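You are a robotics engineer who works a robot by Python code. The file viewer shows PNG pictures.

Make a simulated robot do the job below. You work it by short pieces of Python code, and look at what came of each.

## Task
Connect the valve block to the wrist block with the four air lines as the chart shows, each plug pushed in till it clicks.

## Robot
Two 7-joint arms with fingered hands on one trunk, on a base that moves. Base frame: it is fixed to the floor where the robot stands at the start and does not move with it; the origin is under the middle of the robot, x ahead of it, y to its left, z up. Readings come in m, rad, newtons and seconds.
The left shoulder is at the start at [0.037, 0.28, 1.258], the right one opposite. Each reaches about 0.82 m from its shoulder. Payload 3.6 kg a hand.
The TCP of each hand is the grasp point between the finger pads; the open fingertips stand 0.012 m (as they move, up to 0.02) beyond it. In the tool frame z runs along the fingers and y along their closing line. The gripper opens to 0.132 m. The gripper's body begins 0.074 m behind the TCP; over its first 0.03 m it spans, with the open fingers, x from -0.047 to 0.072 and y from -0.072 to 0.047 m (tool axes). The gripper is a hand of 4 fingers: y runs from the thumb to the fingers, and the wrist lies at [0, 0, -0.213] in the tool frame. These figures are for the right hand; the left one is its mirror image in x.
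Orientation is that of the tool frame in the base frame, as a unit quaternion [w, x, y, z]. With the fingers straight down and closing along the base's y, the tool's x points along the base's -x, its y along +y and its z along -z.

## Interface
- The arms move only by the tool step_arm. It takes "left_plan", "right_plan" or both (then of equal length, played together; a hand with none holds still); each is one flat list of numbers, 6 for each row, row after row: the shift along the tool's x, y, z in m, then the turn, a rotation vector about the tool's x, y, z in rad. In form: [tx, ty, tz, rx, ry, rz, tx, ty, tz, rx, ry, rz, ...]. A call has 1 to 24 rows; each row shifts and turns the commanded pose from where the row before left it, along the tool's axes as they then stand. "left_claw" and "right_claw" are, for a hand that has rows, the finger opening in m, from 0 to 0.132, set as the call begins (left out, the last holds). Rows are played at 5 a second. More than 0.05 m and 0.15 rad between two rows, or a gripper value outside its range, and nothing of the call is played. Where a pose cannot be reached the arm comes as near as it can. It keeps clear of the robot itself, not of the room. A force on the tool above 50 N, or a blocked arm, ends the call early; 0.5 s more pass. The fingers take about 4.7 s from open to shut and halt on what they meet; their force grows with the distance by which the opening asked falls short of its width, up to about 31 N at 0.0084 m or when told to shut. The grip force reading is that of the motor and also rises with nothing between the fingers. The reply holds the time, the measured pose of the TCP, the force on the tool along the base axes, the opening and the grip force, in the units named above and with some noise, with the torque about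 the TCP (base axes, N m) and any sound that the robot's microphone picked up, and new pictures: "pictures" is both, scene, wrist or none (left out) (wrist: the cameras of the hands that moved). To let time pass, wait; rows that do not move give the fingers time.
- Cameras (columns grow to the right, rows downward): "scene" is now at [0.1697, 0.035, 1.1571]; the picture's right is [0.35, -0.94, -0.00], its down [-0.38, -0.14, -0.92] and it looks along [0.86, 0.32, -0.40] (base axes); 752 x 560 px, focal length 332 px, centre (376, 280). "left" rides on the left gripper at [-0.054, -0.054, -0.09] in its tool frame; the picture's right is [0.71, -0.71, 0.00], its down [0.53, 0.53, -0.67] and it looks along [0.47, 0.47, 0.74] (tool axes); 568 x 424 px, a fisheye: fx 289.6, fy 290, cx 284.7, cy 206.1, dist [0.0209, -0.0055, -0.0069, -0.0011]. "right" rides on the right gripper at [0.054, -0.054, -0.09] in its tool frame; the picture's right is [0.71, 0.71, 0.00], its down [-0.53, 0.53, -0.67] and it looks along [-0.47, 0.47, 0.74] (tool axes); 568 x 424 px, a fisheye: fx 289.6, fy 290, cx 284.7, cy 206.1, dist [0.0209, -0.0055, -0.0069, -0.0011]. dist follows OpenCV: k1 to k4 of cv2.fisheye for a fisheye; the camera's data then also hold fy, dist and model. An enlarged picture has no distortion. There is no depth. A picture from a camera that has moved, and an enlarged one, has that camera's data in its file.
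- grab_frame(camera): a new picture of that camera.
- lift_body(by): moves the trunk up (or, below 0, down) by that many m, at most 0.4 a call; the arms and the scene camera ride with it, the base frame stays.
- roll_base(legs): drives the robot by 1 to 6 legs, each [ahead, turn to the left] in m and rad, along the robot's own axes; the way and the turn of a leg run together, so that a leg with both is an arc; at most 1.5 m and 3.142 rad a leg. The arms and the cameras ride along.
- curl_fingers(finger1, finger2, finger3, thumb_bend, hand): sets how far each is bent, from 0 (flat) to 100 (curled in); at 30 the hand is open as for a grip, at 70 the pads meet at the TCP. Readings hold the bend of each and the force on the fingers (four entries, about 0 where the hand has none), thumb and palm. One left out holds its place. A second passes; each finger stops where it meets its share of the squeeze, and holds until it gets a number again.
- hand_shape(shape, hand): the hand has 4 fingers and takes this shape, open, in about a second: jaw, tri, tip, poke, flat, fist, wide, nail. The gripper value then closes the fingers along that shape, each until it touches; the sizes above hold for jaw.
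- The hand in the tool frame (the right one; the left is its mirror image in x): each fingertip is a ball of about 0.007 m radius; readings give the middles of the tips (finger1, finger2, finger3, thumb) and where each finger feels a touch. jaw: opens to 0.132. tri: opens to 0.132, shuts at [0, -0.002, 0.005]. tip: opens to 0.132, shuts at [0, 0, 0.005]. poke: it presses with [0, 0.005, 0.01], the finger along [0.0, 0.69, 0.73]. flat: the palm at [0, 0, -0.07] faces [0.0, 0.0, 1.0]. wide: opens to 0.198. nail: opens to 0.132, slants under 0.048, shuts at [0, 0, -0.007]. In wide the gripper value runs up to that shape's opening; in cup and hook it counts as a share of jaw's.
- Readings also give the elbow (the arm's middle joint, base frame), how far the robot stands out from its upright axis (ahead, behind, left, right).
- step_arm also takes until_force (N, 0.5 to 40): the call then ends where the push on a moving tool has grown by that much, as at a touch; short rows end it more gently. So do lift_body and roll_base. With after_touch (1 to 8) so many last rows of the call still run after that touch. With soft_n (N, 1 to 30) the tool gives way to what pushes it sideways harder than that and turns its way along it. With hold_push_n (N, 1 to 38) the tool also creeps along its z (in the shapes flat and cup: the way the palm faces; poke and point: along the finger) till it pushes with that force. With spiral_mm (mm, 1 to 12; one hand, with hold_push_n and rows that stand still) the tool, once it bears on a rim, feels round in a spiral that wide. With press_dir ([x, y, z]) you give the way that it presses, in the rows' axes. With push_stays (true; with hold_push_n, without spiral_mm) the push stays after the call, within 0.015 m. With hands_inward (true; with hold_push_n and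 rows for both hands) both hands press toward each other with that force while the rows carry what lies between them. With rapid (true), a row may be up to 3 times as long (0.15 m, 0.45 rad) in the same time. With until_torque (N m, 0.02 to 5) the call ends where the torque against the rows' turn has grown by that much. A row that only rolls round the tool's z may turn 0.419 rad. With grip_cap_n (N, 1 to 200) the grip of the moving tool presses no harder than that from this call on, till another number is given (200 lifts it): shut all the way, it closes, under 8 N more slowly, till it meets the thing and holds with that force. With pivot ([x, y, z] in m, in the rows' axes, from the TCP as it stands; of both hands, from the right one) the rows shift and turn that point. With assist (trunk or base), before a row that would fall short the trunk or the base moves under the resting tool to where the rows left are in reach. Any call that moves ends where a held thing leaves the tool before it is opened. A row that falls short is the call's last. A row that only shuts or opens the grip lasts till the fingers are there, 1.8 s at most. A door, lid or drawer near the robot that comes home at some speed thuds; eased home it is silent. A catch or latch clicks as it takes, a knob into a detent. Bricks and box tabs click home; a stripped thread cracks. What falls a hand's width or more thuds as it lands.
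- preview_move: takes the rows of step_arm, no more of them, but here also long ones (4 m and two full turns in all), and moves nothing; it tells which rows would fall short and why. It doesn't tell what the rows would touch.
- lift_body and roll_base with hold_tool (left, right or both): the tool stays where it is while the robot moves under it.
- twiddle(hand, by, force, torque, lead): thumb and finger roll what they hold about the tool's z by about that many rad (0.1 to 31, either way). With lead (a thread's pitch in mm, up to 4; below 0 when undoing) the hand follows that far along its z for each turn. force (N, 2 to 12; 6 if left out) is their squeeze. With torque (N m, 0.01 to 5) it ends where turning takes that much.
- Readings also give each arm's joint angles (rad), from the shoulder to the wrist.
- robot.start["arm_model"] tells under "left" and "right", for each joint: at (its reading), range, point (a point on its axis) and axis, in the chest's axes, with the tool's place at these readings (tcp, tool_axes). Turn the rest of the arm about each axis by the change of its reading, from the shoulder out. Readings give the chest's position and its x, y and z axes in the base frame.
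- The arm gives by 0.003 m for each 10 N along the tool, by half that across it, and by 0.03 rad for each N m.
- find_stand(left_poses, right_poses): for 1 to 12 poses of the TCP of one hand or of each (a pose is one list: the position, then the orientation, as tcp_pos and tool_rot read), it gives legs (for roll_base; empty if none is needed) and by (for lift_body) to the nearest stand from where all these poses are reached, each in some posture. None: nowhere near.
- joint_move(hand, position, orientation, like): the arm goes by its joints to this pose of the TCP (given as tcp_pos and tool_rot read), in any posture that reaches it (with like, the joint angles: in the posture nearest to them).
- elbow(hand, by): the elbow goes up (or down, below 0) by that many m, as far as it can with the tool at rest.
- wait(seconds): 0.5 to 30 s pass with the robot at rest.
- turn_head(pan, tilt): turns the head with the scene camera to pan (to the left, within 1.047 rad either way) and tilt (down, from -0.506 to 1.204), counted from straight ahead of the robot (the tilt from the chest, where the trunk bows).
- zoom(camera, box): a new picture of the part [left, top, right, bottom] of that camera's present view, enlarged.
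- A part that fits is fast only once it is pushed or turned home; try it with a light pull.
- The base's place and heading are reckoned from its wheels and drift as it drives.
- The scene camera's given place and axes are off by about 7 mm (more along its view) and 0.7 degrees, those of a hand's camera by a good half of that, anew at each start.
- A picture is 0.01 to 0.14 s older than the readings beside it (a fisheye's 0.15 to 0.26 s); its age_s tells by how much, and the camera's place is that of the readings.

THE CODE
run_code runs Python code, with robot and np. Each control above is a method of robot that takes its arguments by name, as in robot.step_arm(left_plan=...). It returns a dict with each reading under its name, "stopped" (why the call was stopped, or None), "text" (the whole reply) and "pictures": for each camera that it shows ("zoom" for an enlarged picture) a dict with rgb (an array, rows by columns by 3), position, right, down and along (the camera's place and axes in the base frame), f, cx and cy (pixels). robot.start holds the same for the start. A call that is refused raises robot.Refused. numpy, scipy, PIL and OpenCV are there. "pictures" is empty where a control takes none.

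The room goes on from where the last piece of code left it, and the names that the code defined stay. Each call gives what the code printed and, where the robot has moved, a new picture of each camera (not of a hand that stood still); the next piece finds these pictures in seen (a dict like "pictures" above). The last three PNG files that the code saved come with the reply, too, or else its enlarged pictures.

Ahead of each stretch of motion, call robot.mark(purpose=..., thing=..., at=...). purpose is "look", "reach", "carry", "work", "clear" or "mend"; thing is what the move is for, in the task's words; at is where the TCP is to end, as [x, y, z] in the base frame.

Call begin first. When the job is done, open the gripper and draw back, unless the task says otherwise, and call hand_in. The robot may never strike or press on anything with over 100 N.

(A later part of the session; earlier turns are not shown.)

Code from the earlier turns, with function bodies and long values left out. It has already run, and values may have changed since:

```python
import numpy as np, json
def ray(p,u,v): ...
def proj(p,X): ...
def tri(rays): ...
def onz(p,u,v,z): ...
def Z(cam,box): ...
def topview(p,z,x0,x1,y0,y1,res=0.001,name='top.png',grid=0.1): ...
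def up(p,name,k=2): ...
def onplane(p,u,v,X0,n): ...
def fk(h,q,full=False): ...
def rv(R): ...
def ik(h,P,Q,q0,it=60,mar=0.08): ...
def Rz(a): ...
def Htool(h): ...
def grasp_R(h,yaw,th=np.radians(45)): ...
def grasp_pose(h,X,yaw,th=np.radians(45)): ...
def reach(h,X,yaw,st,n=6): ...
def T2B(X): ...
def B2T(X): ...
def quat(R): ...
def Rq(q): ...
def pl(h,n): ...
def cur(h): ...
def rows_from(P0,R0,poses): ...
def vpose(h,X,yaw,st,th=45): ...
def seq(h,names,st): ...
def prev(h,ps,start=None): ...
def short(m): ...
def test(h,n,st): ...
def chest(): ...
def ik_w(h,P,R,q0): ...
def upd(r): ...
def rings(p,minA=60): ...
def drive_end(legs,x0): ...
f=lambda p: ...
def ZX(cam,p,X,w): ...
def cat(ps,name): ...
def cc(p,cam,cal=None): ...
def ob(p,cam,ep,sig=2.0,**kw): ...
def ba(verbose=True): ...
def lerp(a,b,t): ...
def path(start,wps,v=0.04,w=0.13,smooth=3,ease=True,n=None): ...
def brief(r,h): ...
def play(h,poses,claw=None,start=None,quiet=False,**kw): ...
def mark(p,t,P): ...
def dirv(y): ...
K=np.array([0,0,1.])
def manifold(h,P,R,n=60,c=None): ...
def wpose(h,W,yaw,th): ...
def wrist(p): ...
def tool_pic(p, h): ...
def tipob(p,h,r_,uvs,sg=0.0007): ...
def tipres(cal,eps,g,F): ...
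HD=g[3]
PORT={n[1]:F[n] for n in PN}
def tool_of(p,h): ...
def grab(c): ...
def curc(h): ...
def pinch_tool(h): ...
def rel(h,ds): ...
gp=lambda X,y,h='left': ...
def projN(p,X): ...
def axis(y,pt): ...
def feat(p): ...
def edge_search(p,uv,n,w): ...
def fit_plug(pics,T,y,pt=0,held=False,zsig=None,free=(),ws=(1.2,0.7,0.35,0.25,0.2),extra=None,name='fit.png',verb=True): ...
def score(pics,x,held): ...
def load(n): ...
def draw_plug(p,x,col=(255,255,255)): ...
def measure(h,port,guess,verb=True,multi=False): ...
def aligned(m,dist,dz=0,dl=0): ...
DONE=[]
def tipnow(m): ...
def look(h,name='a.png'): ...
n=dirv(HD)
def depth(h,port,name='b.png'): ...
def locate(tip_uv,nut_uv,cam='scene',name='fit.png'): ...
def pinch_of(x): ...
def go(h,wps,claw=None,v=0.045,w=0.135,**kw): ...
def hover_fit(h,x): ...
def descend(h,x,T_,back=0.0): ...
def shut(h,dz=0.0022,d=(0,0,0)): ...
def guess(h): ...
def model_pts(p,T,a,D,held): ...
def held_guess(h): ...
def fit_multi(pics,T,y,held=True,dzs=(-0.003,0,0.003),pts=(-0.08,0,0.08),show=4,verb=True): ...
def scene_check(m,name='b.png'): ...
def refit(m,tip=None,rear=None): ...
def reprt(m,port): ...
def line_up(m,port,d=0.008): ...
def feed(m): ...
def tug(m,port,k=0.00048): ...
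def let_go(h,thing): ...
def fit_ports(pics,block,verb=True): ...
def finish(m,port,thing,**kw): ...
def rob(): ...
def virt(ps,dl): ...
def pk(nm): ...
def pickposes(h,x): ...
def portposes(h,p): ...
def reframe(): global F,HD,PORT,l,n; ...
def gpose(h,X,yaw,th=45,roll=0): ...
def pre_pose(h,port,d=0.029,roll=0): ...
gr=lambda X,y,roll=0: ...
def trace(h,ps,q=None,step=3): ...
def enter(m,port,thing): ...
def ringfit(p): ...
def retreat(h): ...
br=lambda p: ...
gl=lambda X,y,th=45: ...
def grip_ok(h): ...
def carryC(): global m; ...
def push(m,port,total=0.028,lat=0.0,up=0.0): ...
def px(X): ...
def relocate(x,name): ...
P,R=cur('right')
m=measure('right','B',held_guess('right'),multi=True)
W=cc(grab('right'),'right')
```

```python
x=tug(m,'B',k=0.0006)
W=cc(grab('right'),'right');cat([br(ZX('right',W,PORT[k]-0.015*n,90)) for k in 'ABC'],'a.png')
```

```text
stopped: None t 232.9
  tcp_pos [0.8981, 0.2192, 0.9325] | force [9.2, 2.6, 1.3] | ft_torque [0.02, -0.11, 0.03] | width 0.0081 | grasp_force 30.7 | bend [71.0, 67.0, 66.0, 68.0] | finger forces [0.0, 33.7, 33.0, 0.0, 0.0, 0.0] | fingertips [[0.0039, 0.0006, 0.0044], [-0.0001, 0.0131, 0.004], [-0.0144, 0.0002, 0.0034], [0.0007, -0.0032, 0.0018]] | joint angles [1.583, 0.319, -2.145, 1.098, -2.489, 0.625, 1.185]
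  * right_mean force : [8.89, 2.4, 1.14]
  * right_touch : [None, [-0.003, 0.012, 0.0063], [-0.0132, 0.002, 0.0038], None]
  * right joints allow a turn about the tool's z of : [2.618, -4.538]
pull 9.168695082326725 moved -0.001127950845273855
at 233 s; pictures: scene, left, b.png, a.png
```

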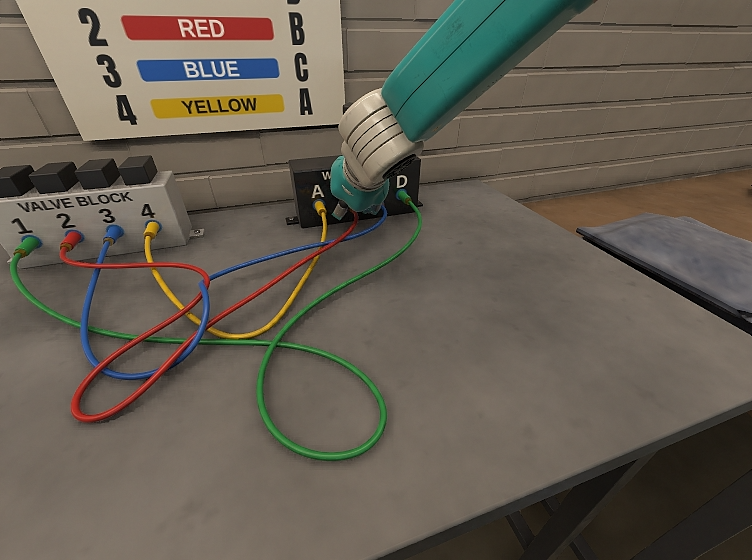

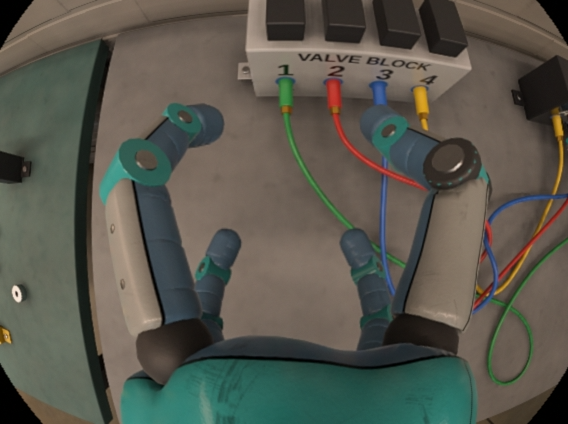

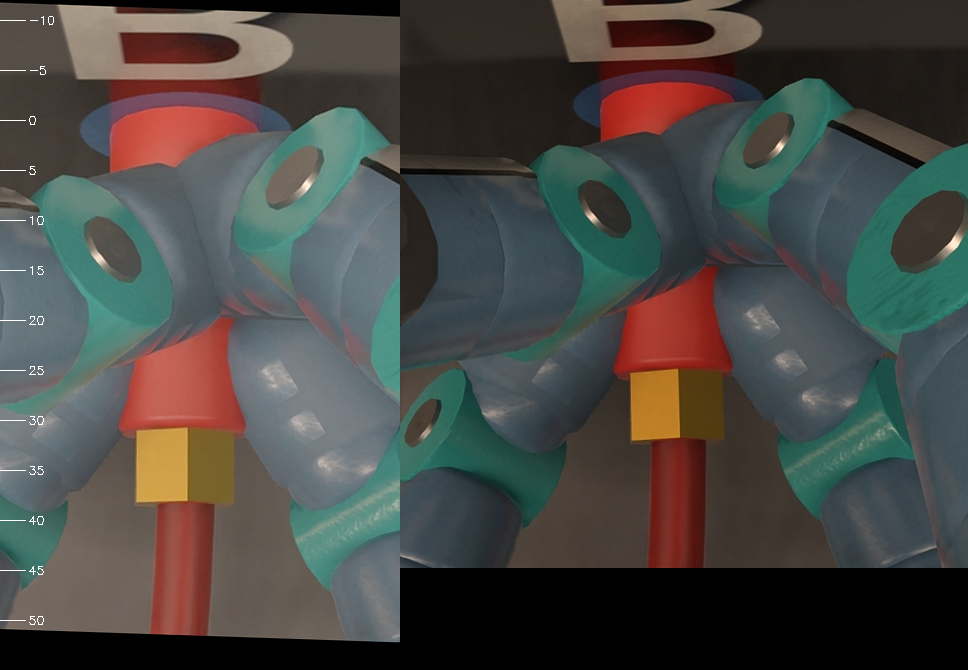

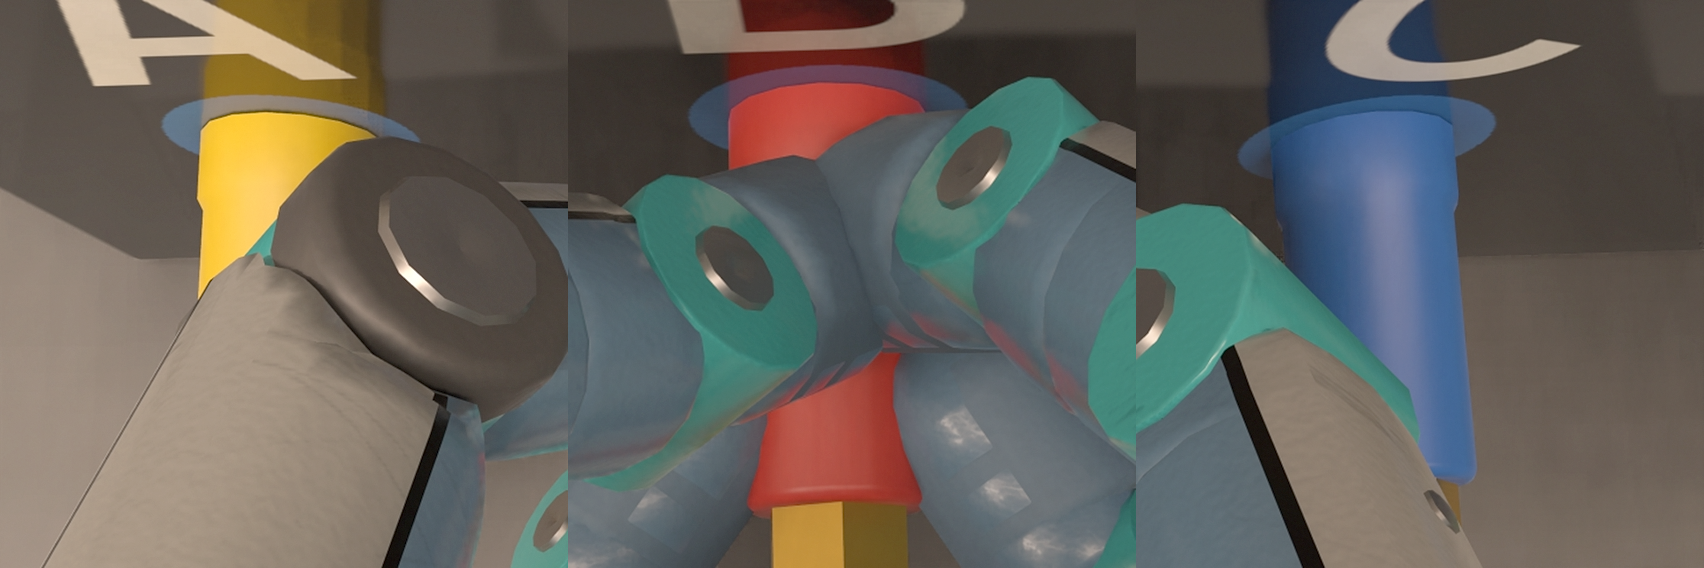

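```python
let_go('right','red plug in port B');DONE.append('B')
end=gpose('right',(0.75,0.08,1.06),HD,45)
mark('clear','red plug in port B',end[0])
r=go('right',retreat('right')+[end],claw=0.08)
S=grab('scene')
print(DONE)
```

```text
stopped: None t 234.0
  tcp_pos [0.8919, 0.2181, 0.9302] | force [0.1, 0.5, 0.4] | ft_torque [0.0, 0.01, -0.01] | width 0.0002 | grasp_force 0.1 | bend [68.0, 59.0, 59.0, 69.0] | finger forces [0.0, 0.0, 0.1, 0.0, 0.1, 0.1] | fingertips [[0.009, 0.0, 0.0061], [0.0007, 0.0245, 0.0051], [-0.0249, 0.0, 0.0042], [0.0001, -0.009, 0.0052]] | joint angles [1.585, 0.325, -2.145, 1.117, -2.487, 0.628, 1.189]
  * right_mean force : [3.44, 1.0, 0.86]
7 rows None
stopped: None t 235.9
  tcp_pos [0.7546, 0.084, 1.0741] | force [0.8, -0.5, 0.7] | ft_torque [0.0, 0.01, 0.01] | width 0.0802 | grasp_force 0.2 | bend [46.0, 46.0, 46.0, 46.0] | finger forces [0.0, 0.0, 0.0, 0.0, 0.1, 0.0] | fingertips [[0.0454, 0.0002, 0.0047], [0.0001, 0.0468, 0.005], [-0.0465, 0.0005, 0.0052], [0.0, -0.0467, 0.0059]] | joint angles [1.951, 1.044, -2.143, 2.112, -2.435, 0.82, 1.08]
  * right joints allow a turn about the tool's z of : [3.316, -4.538]
['A', '4', '1', 'D', '3', 'C', '2', 'B']
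at 236 s; pictures: scene, right
```

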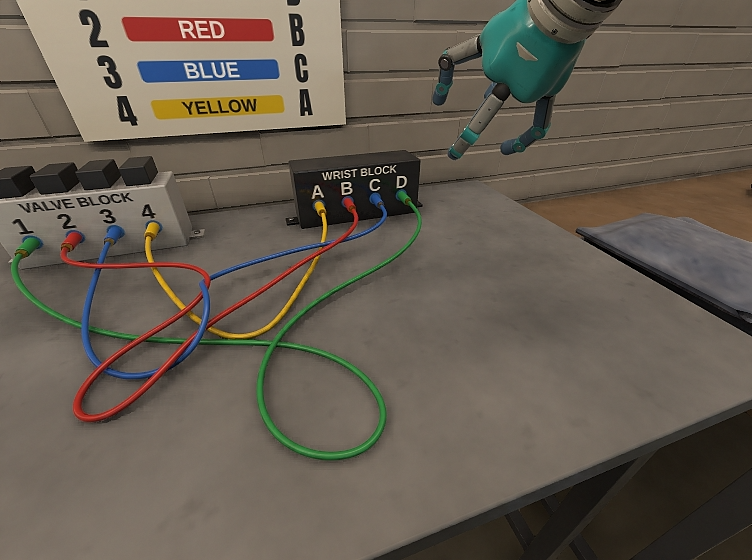

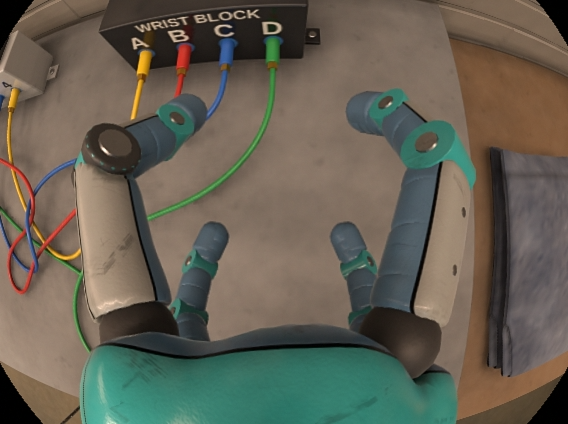

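```python
from PIL import Image
def zz(cam,box):
    return robot.zoom(camera=cam,box=box)['pictures']['zoom']['rgb']
def row(ims,fn):
    h=max(i.shape[0] for i in ims)
    ims=[np.pad(i,((0,h-i.shape[0]),(0,0),(0,0))) for i in ims]
    a=np.concatenate(ims,1).astype(float)
    a=255*(a/255)**0.8
    Image.fromarray(a.astype(np.uint8)).save(fn)
row([zz('right',[120,22,215,93]),zz('right',[205,12,300,83])],'a.png')
row([zz('left',[262,55,357,126]),zz('left',[355,58,450,129])],'b.png')
row([zz('scene',[0,150,200,299]),zz('scene',[280,140,440,259])],'c.png')
```

```text
at 236 s; pictures: a.png, b.png, c.png
```

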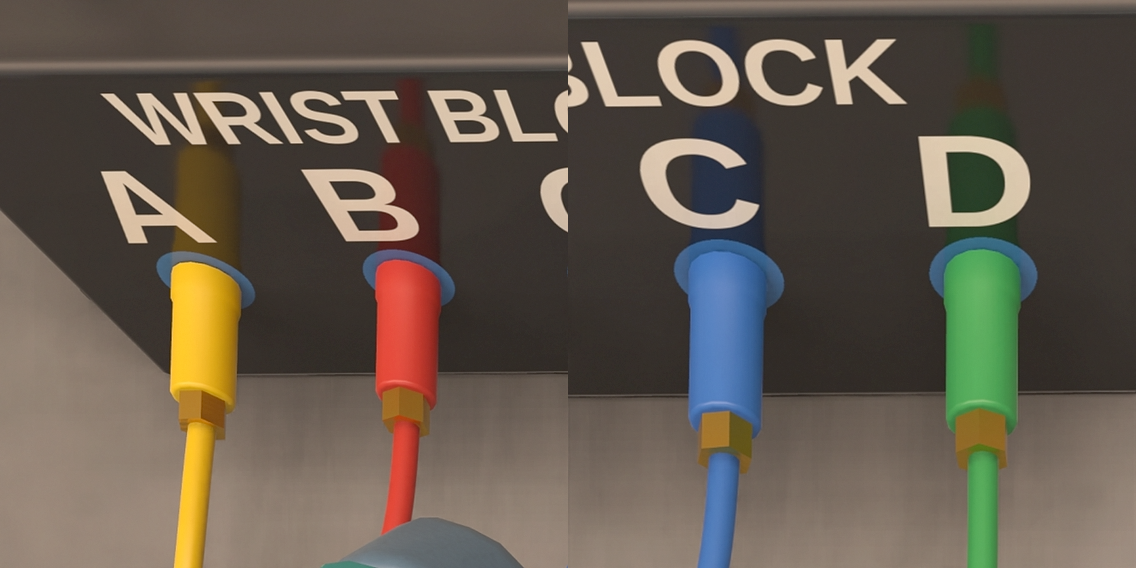

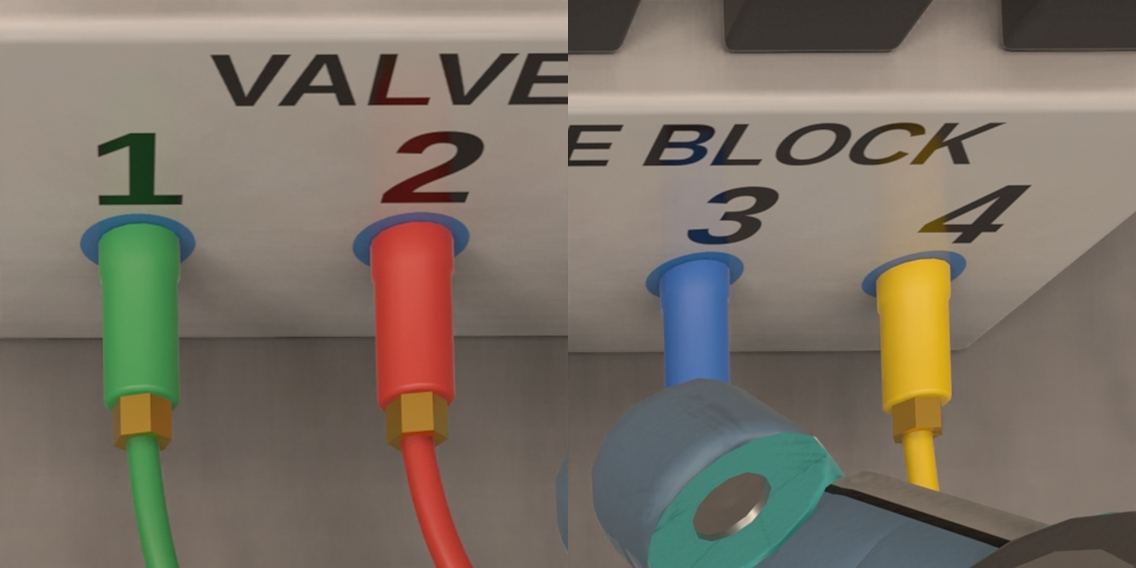

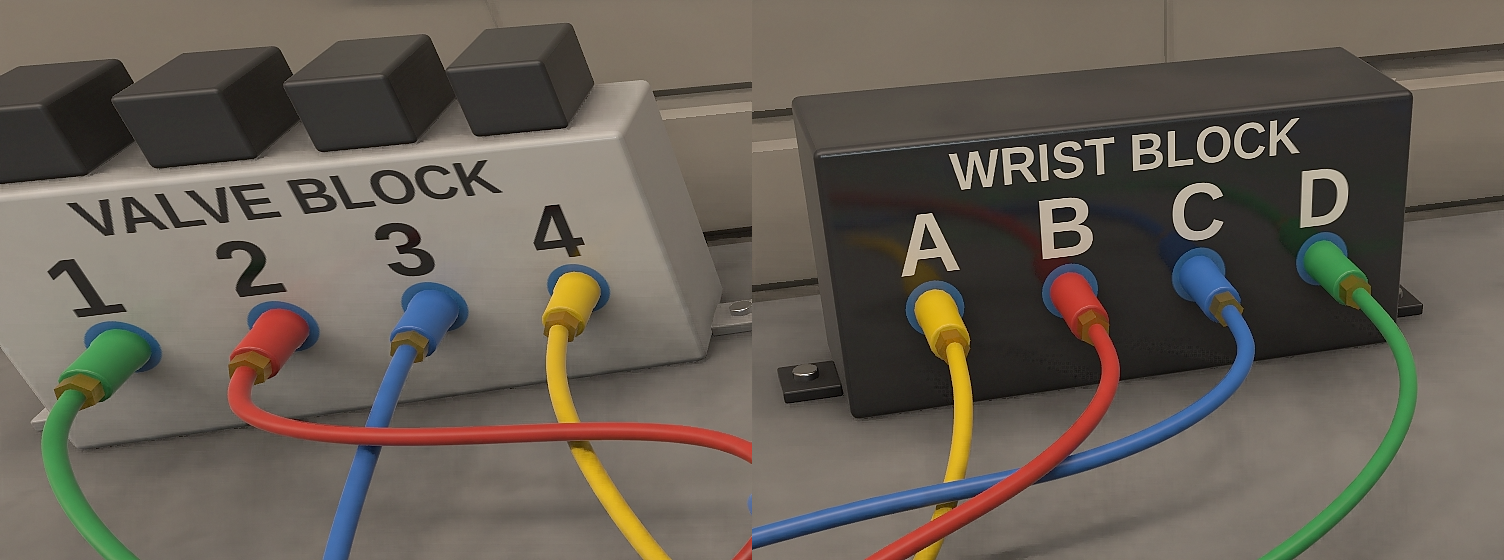

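```python
row([zz('scene',[140,235,280,340]),zz('left',[440,170,568,320])],'a.png')
row([zz('right',[0,140,160,300]),zz('scene',[60,0,360,150])],'b.png')
```

```text
at 236 s; pictures: a.png, b.png
```

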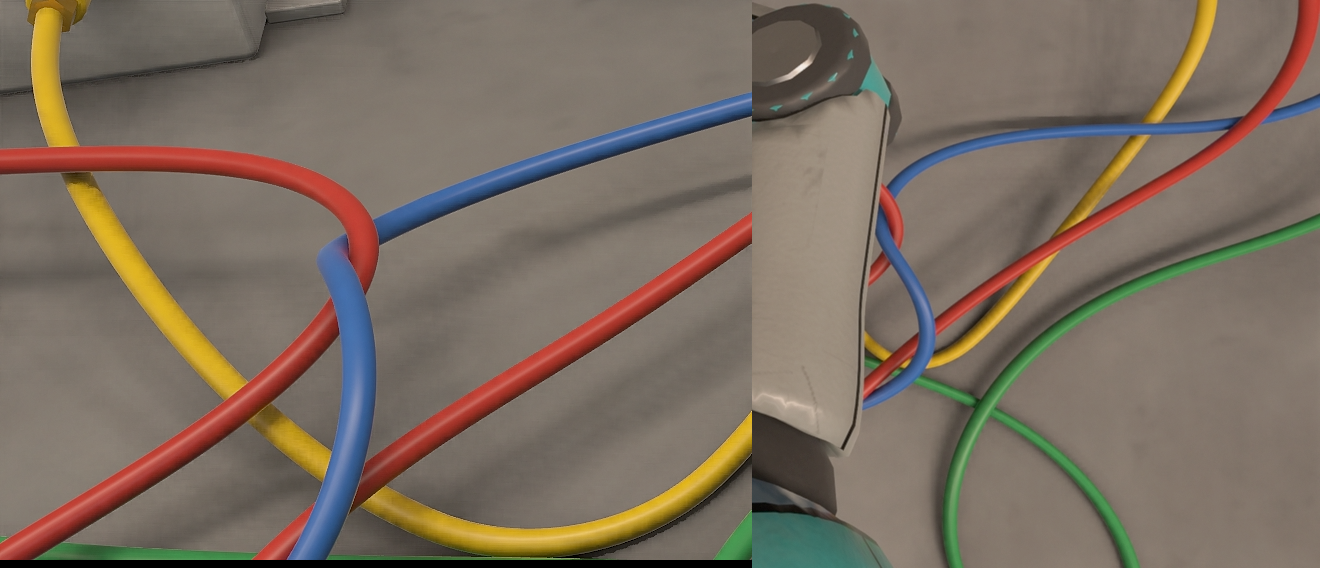

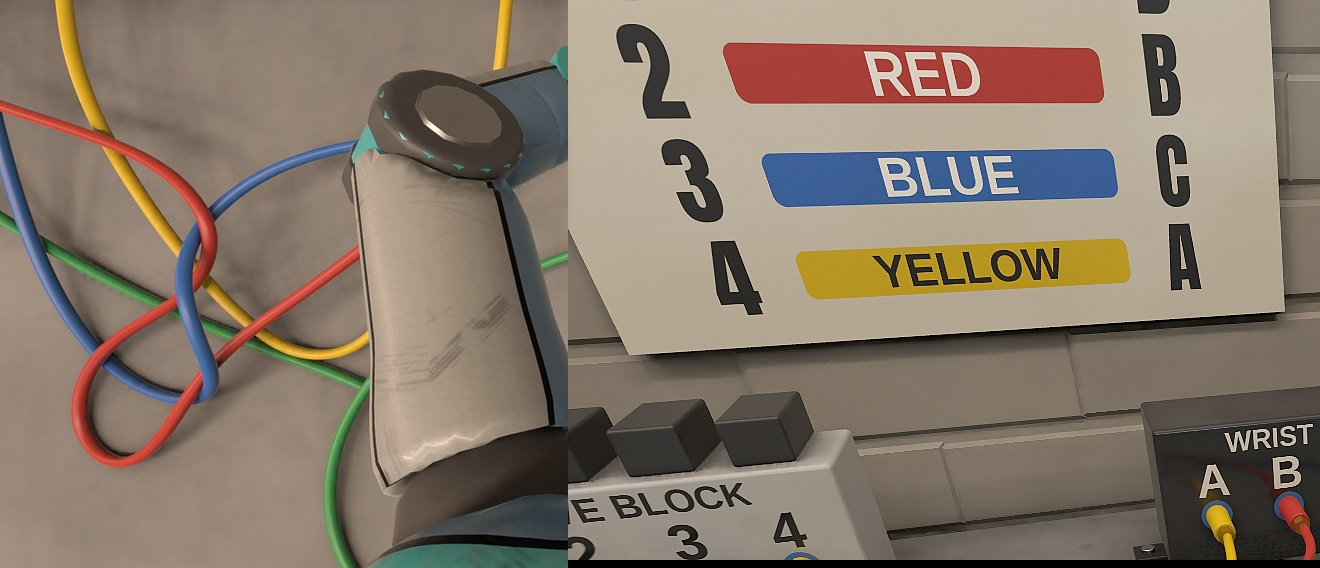

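Request:
hand_in()

```text
Handed in.
```

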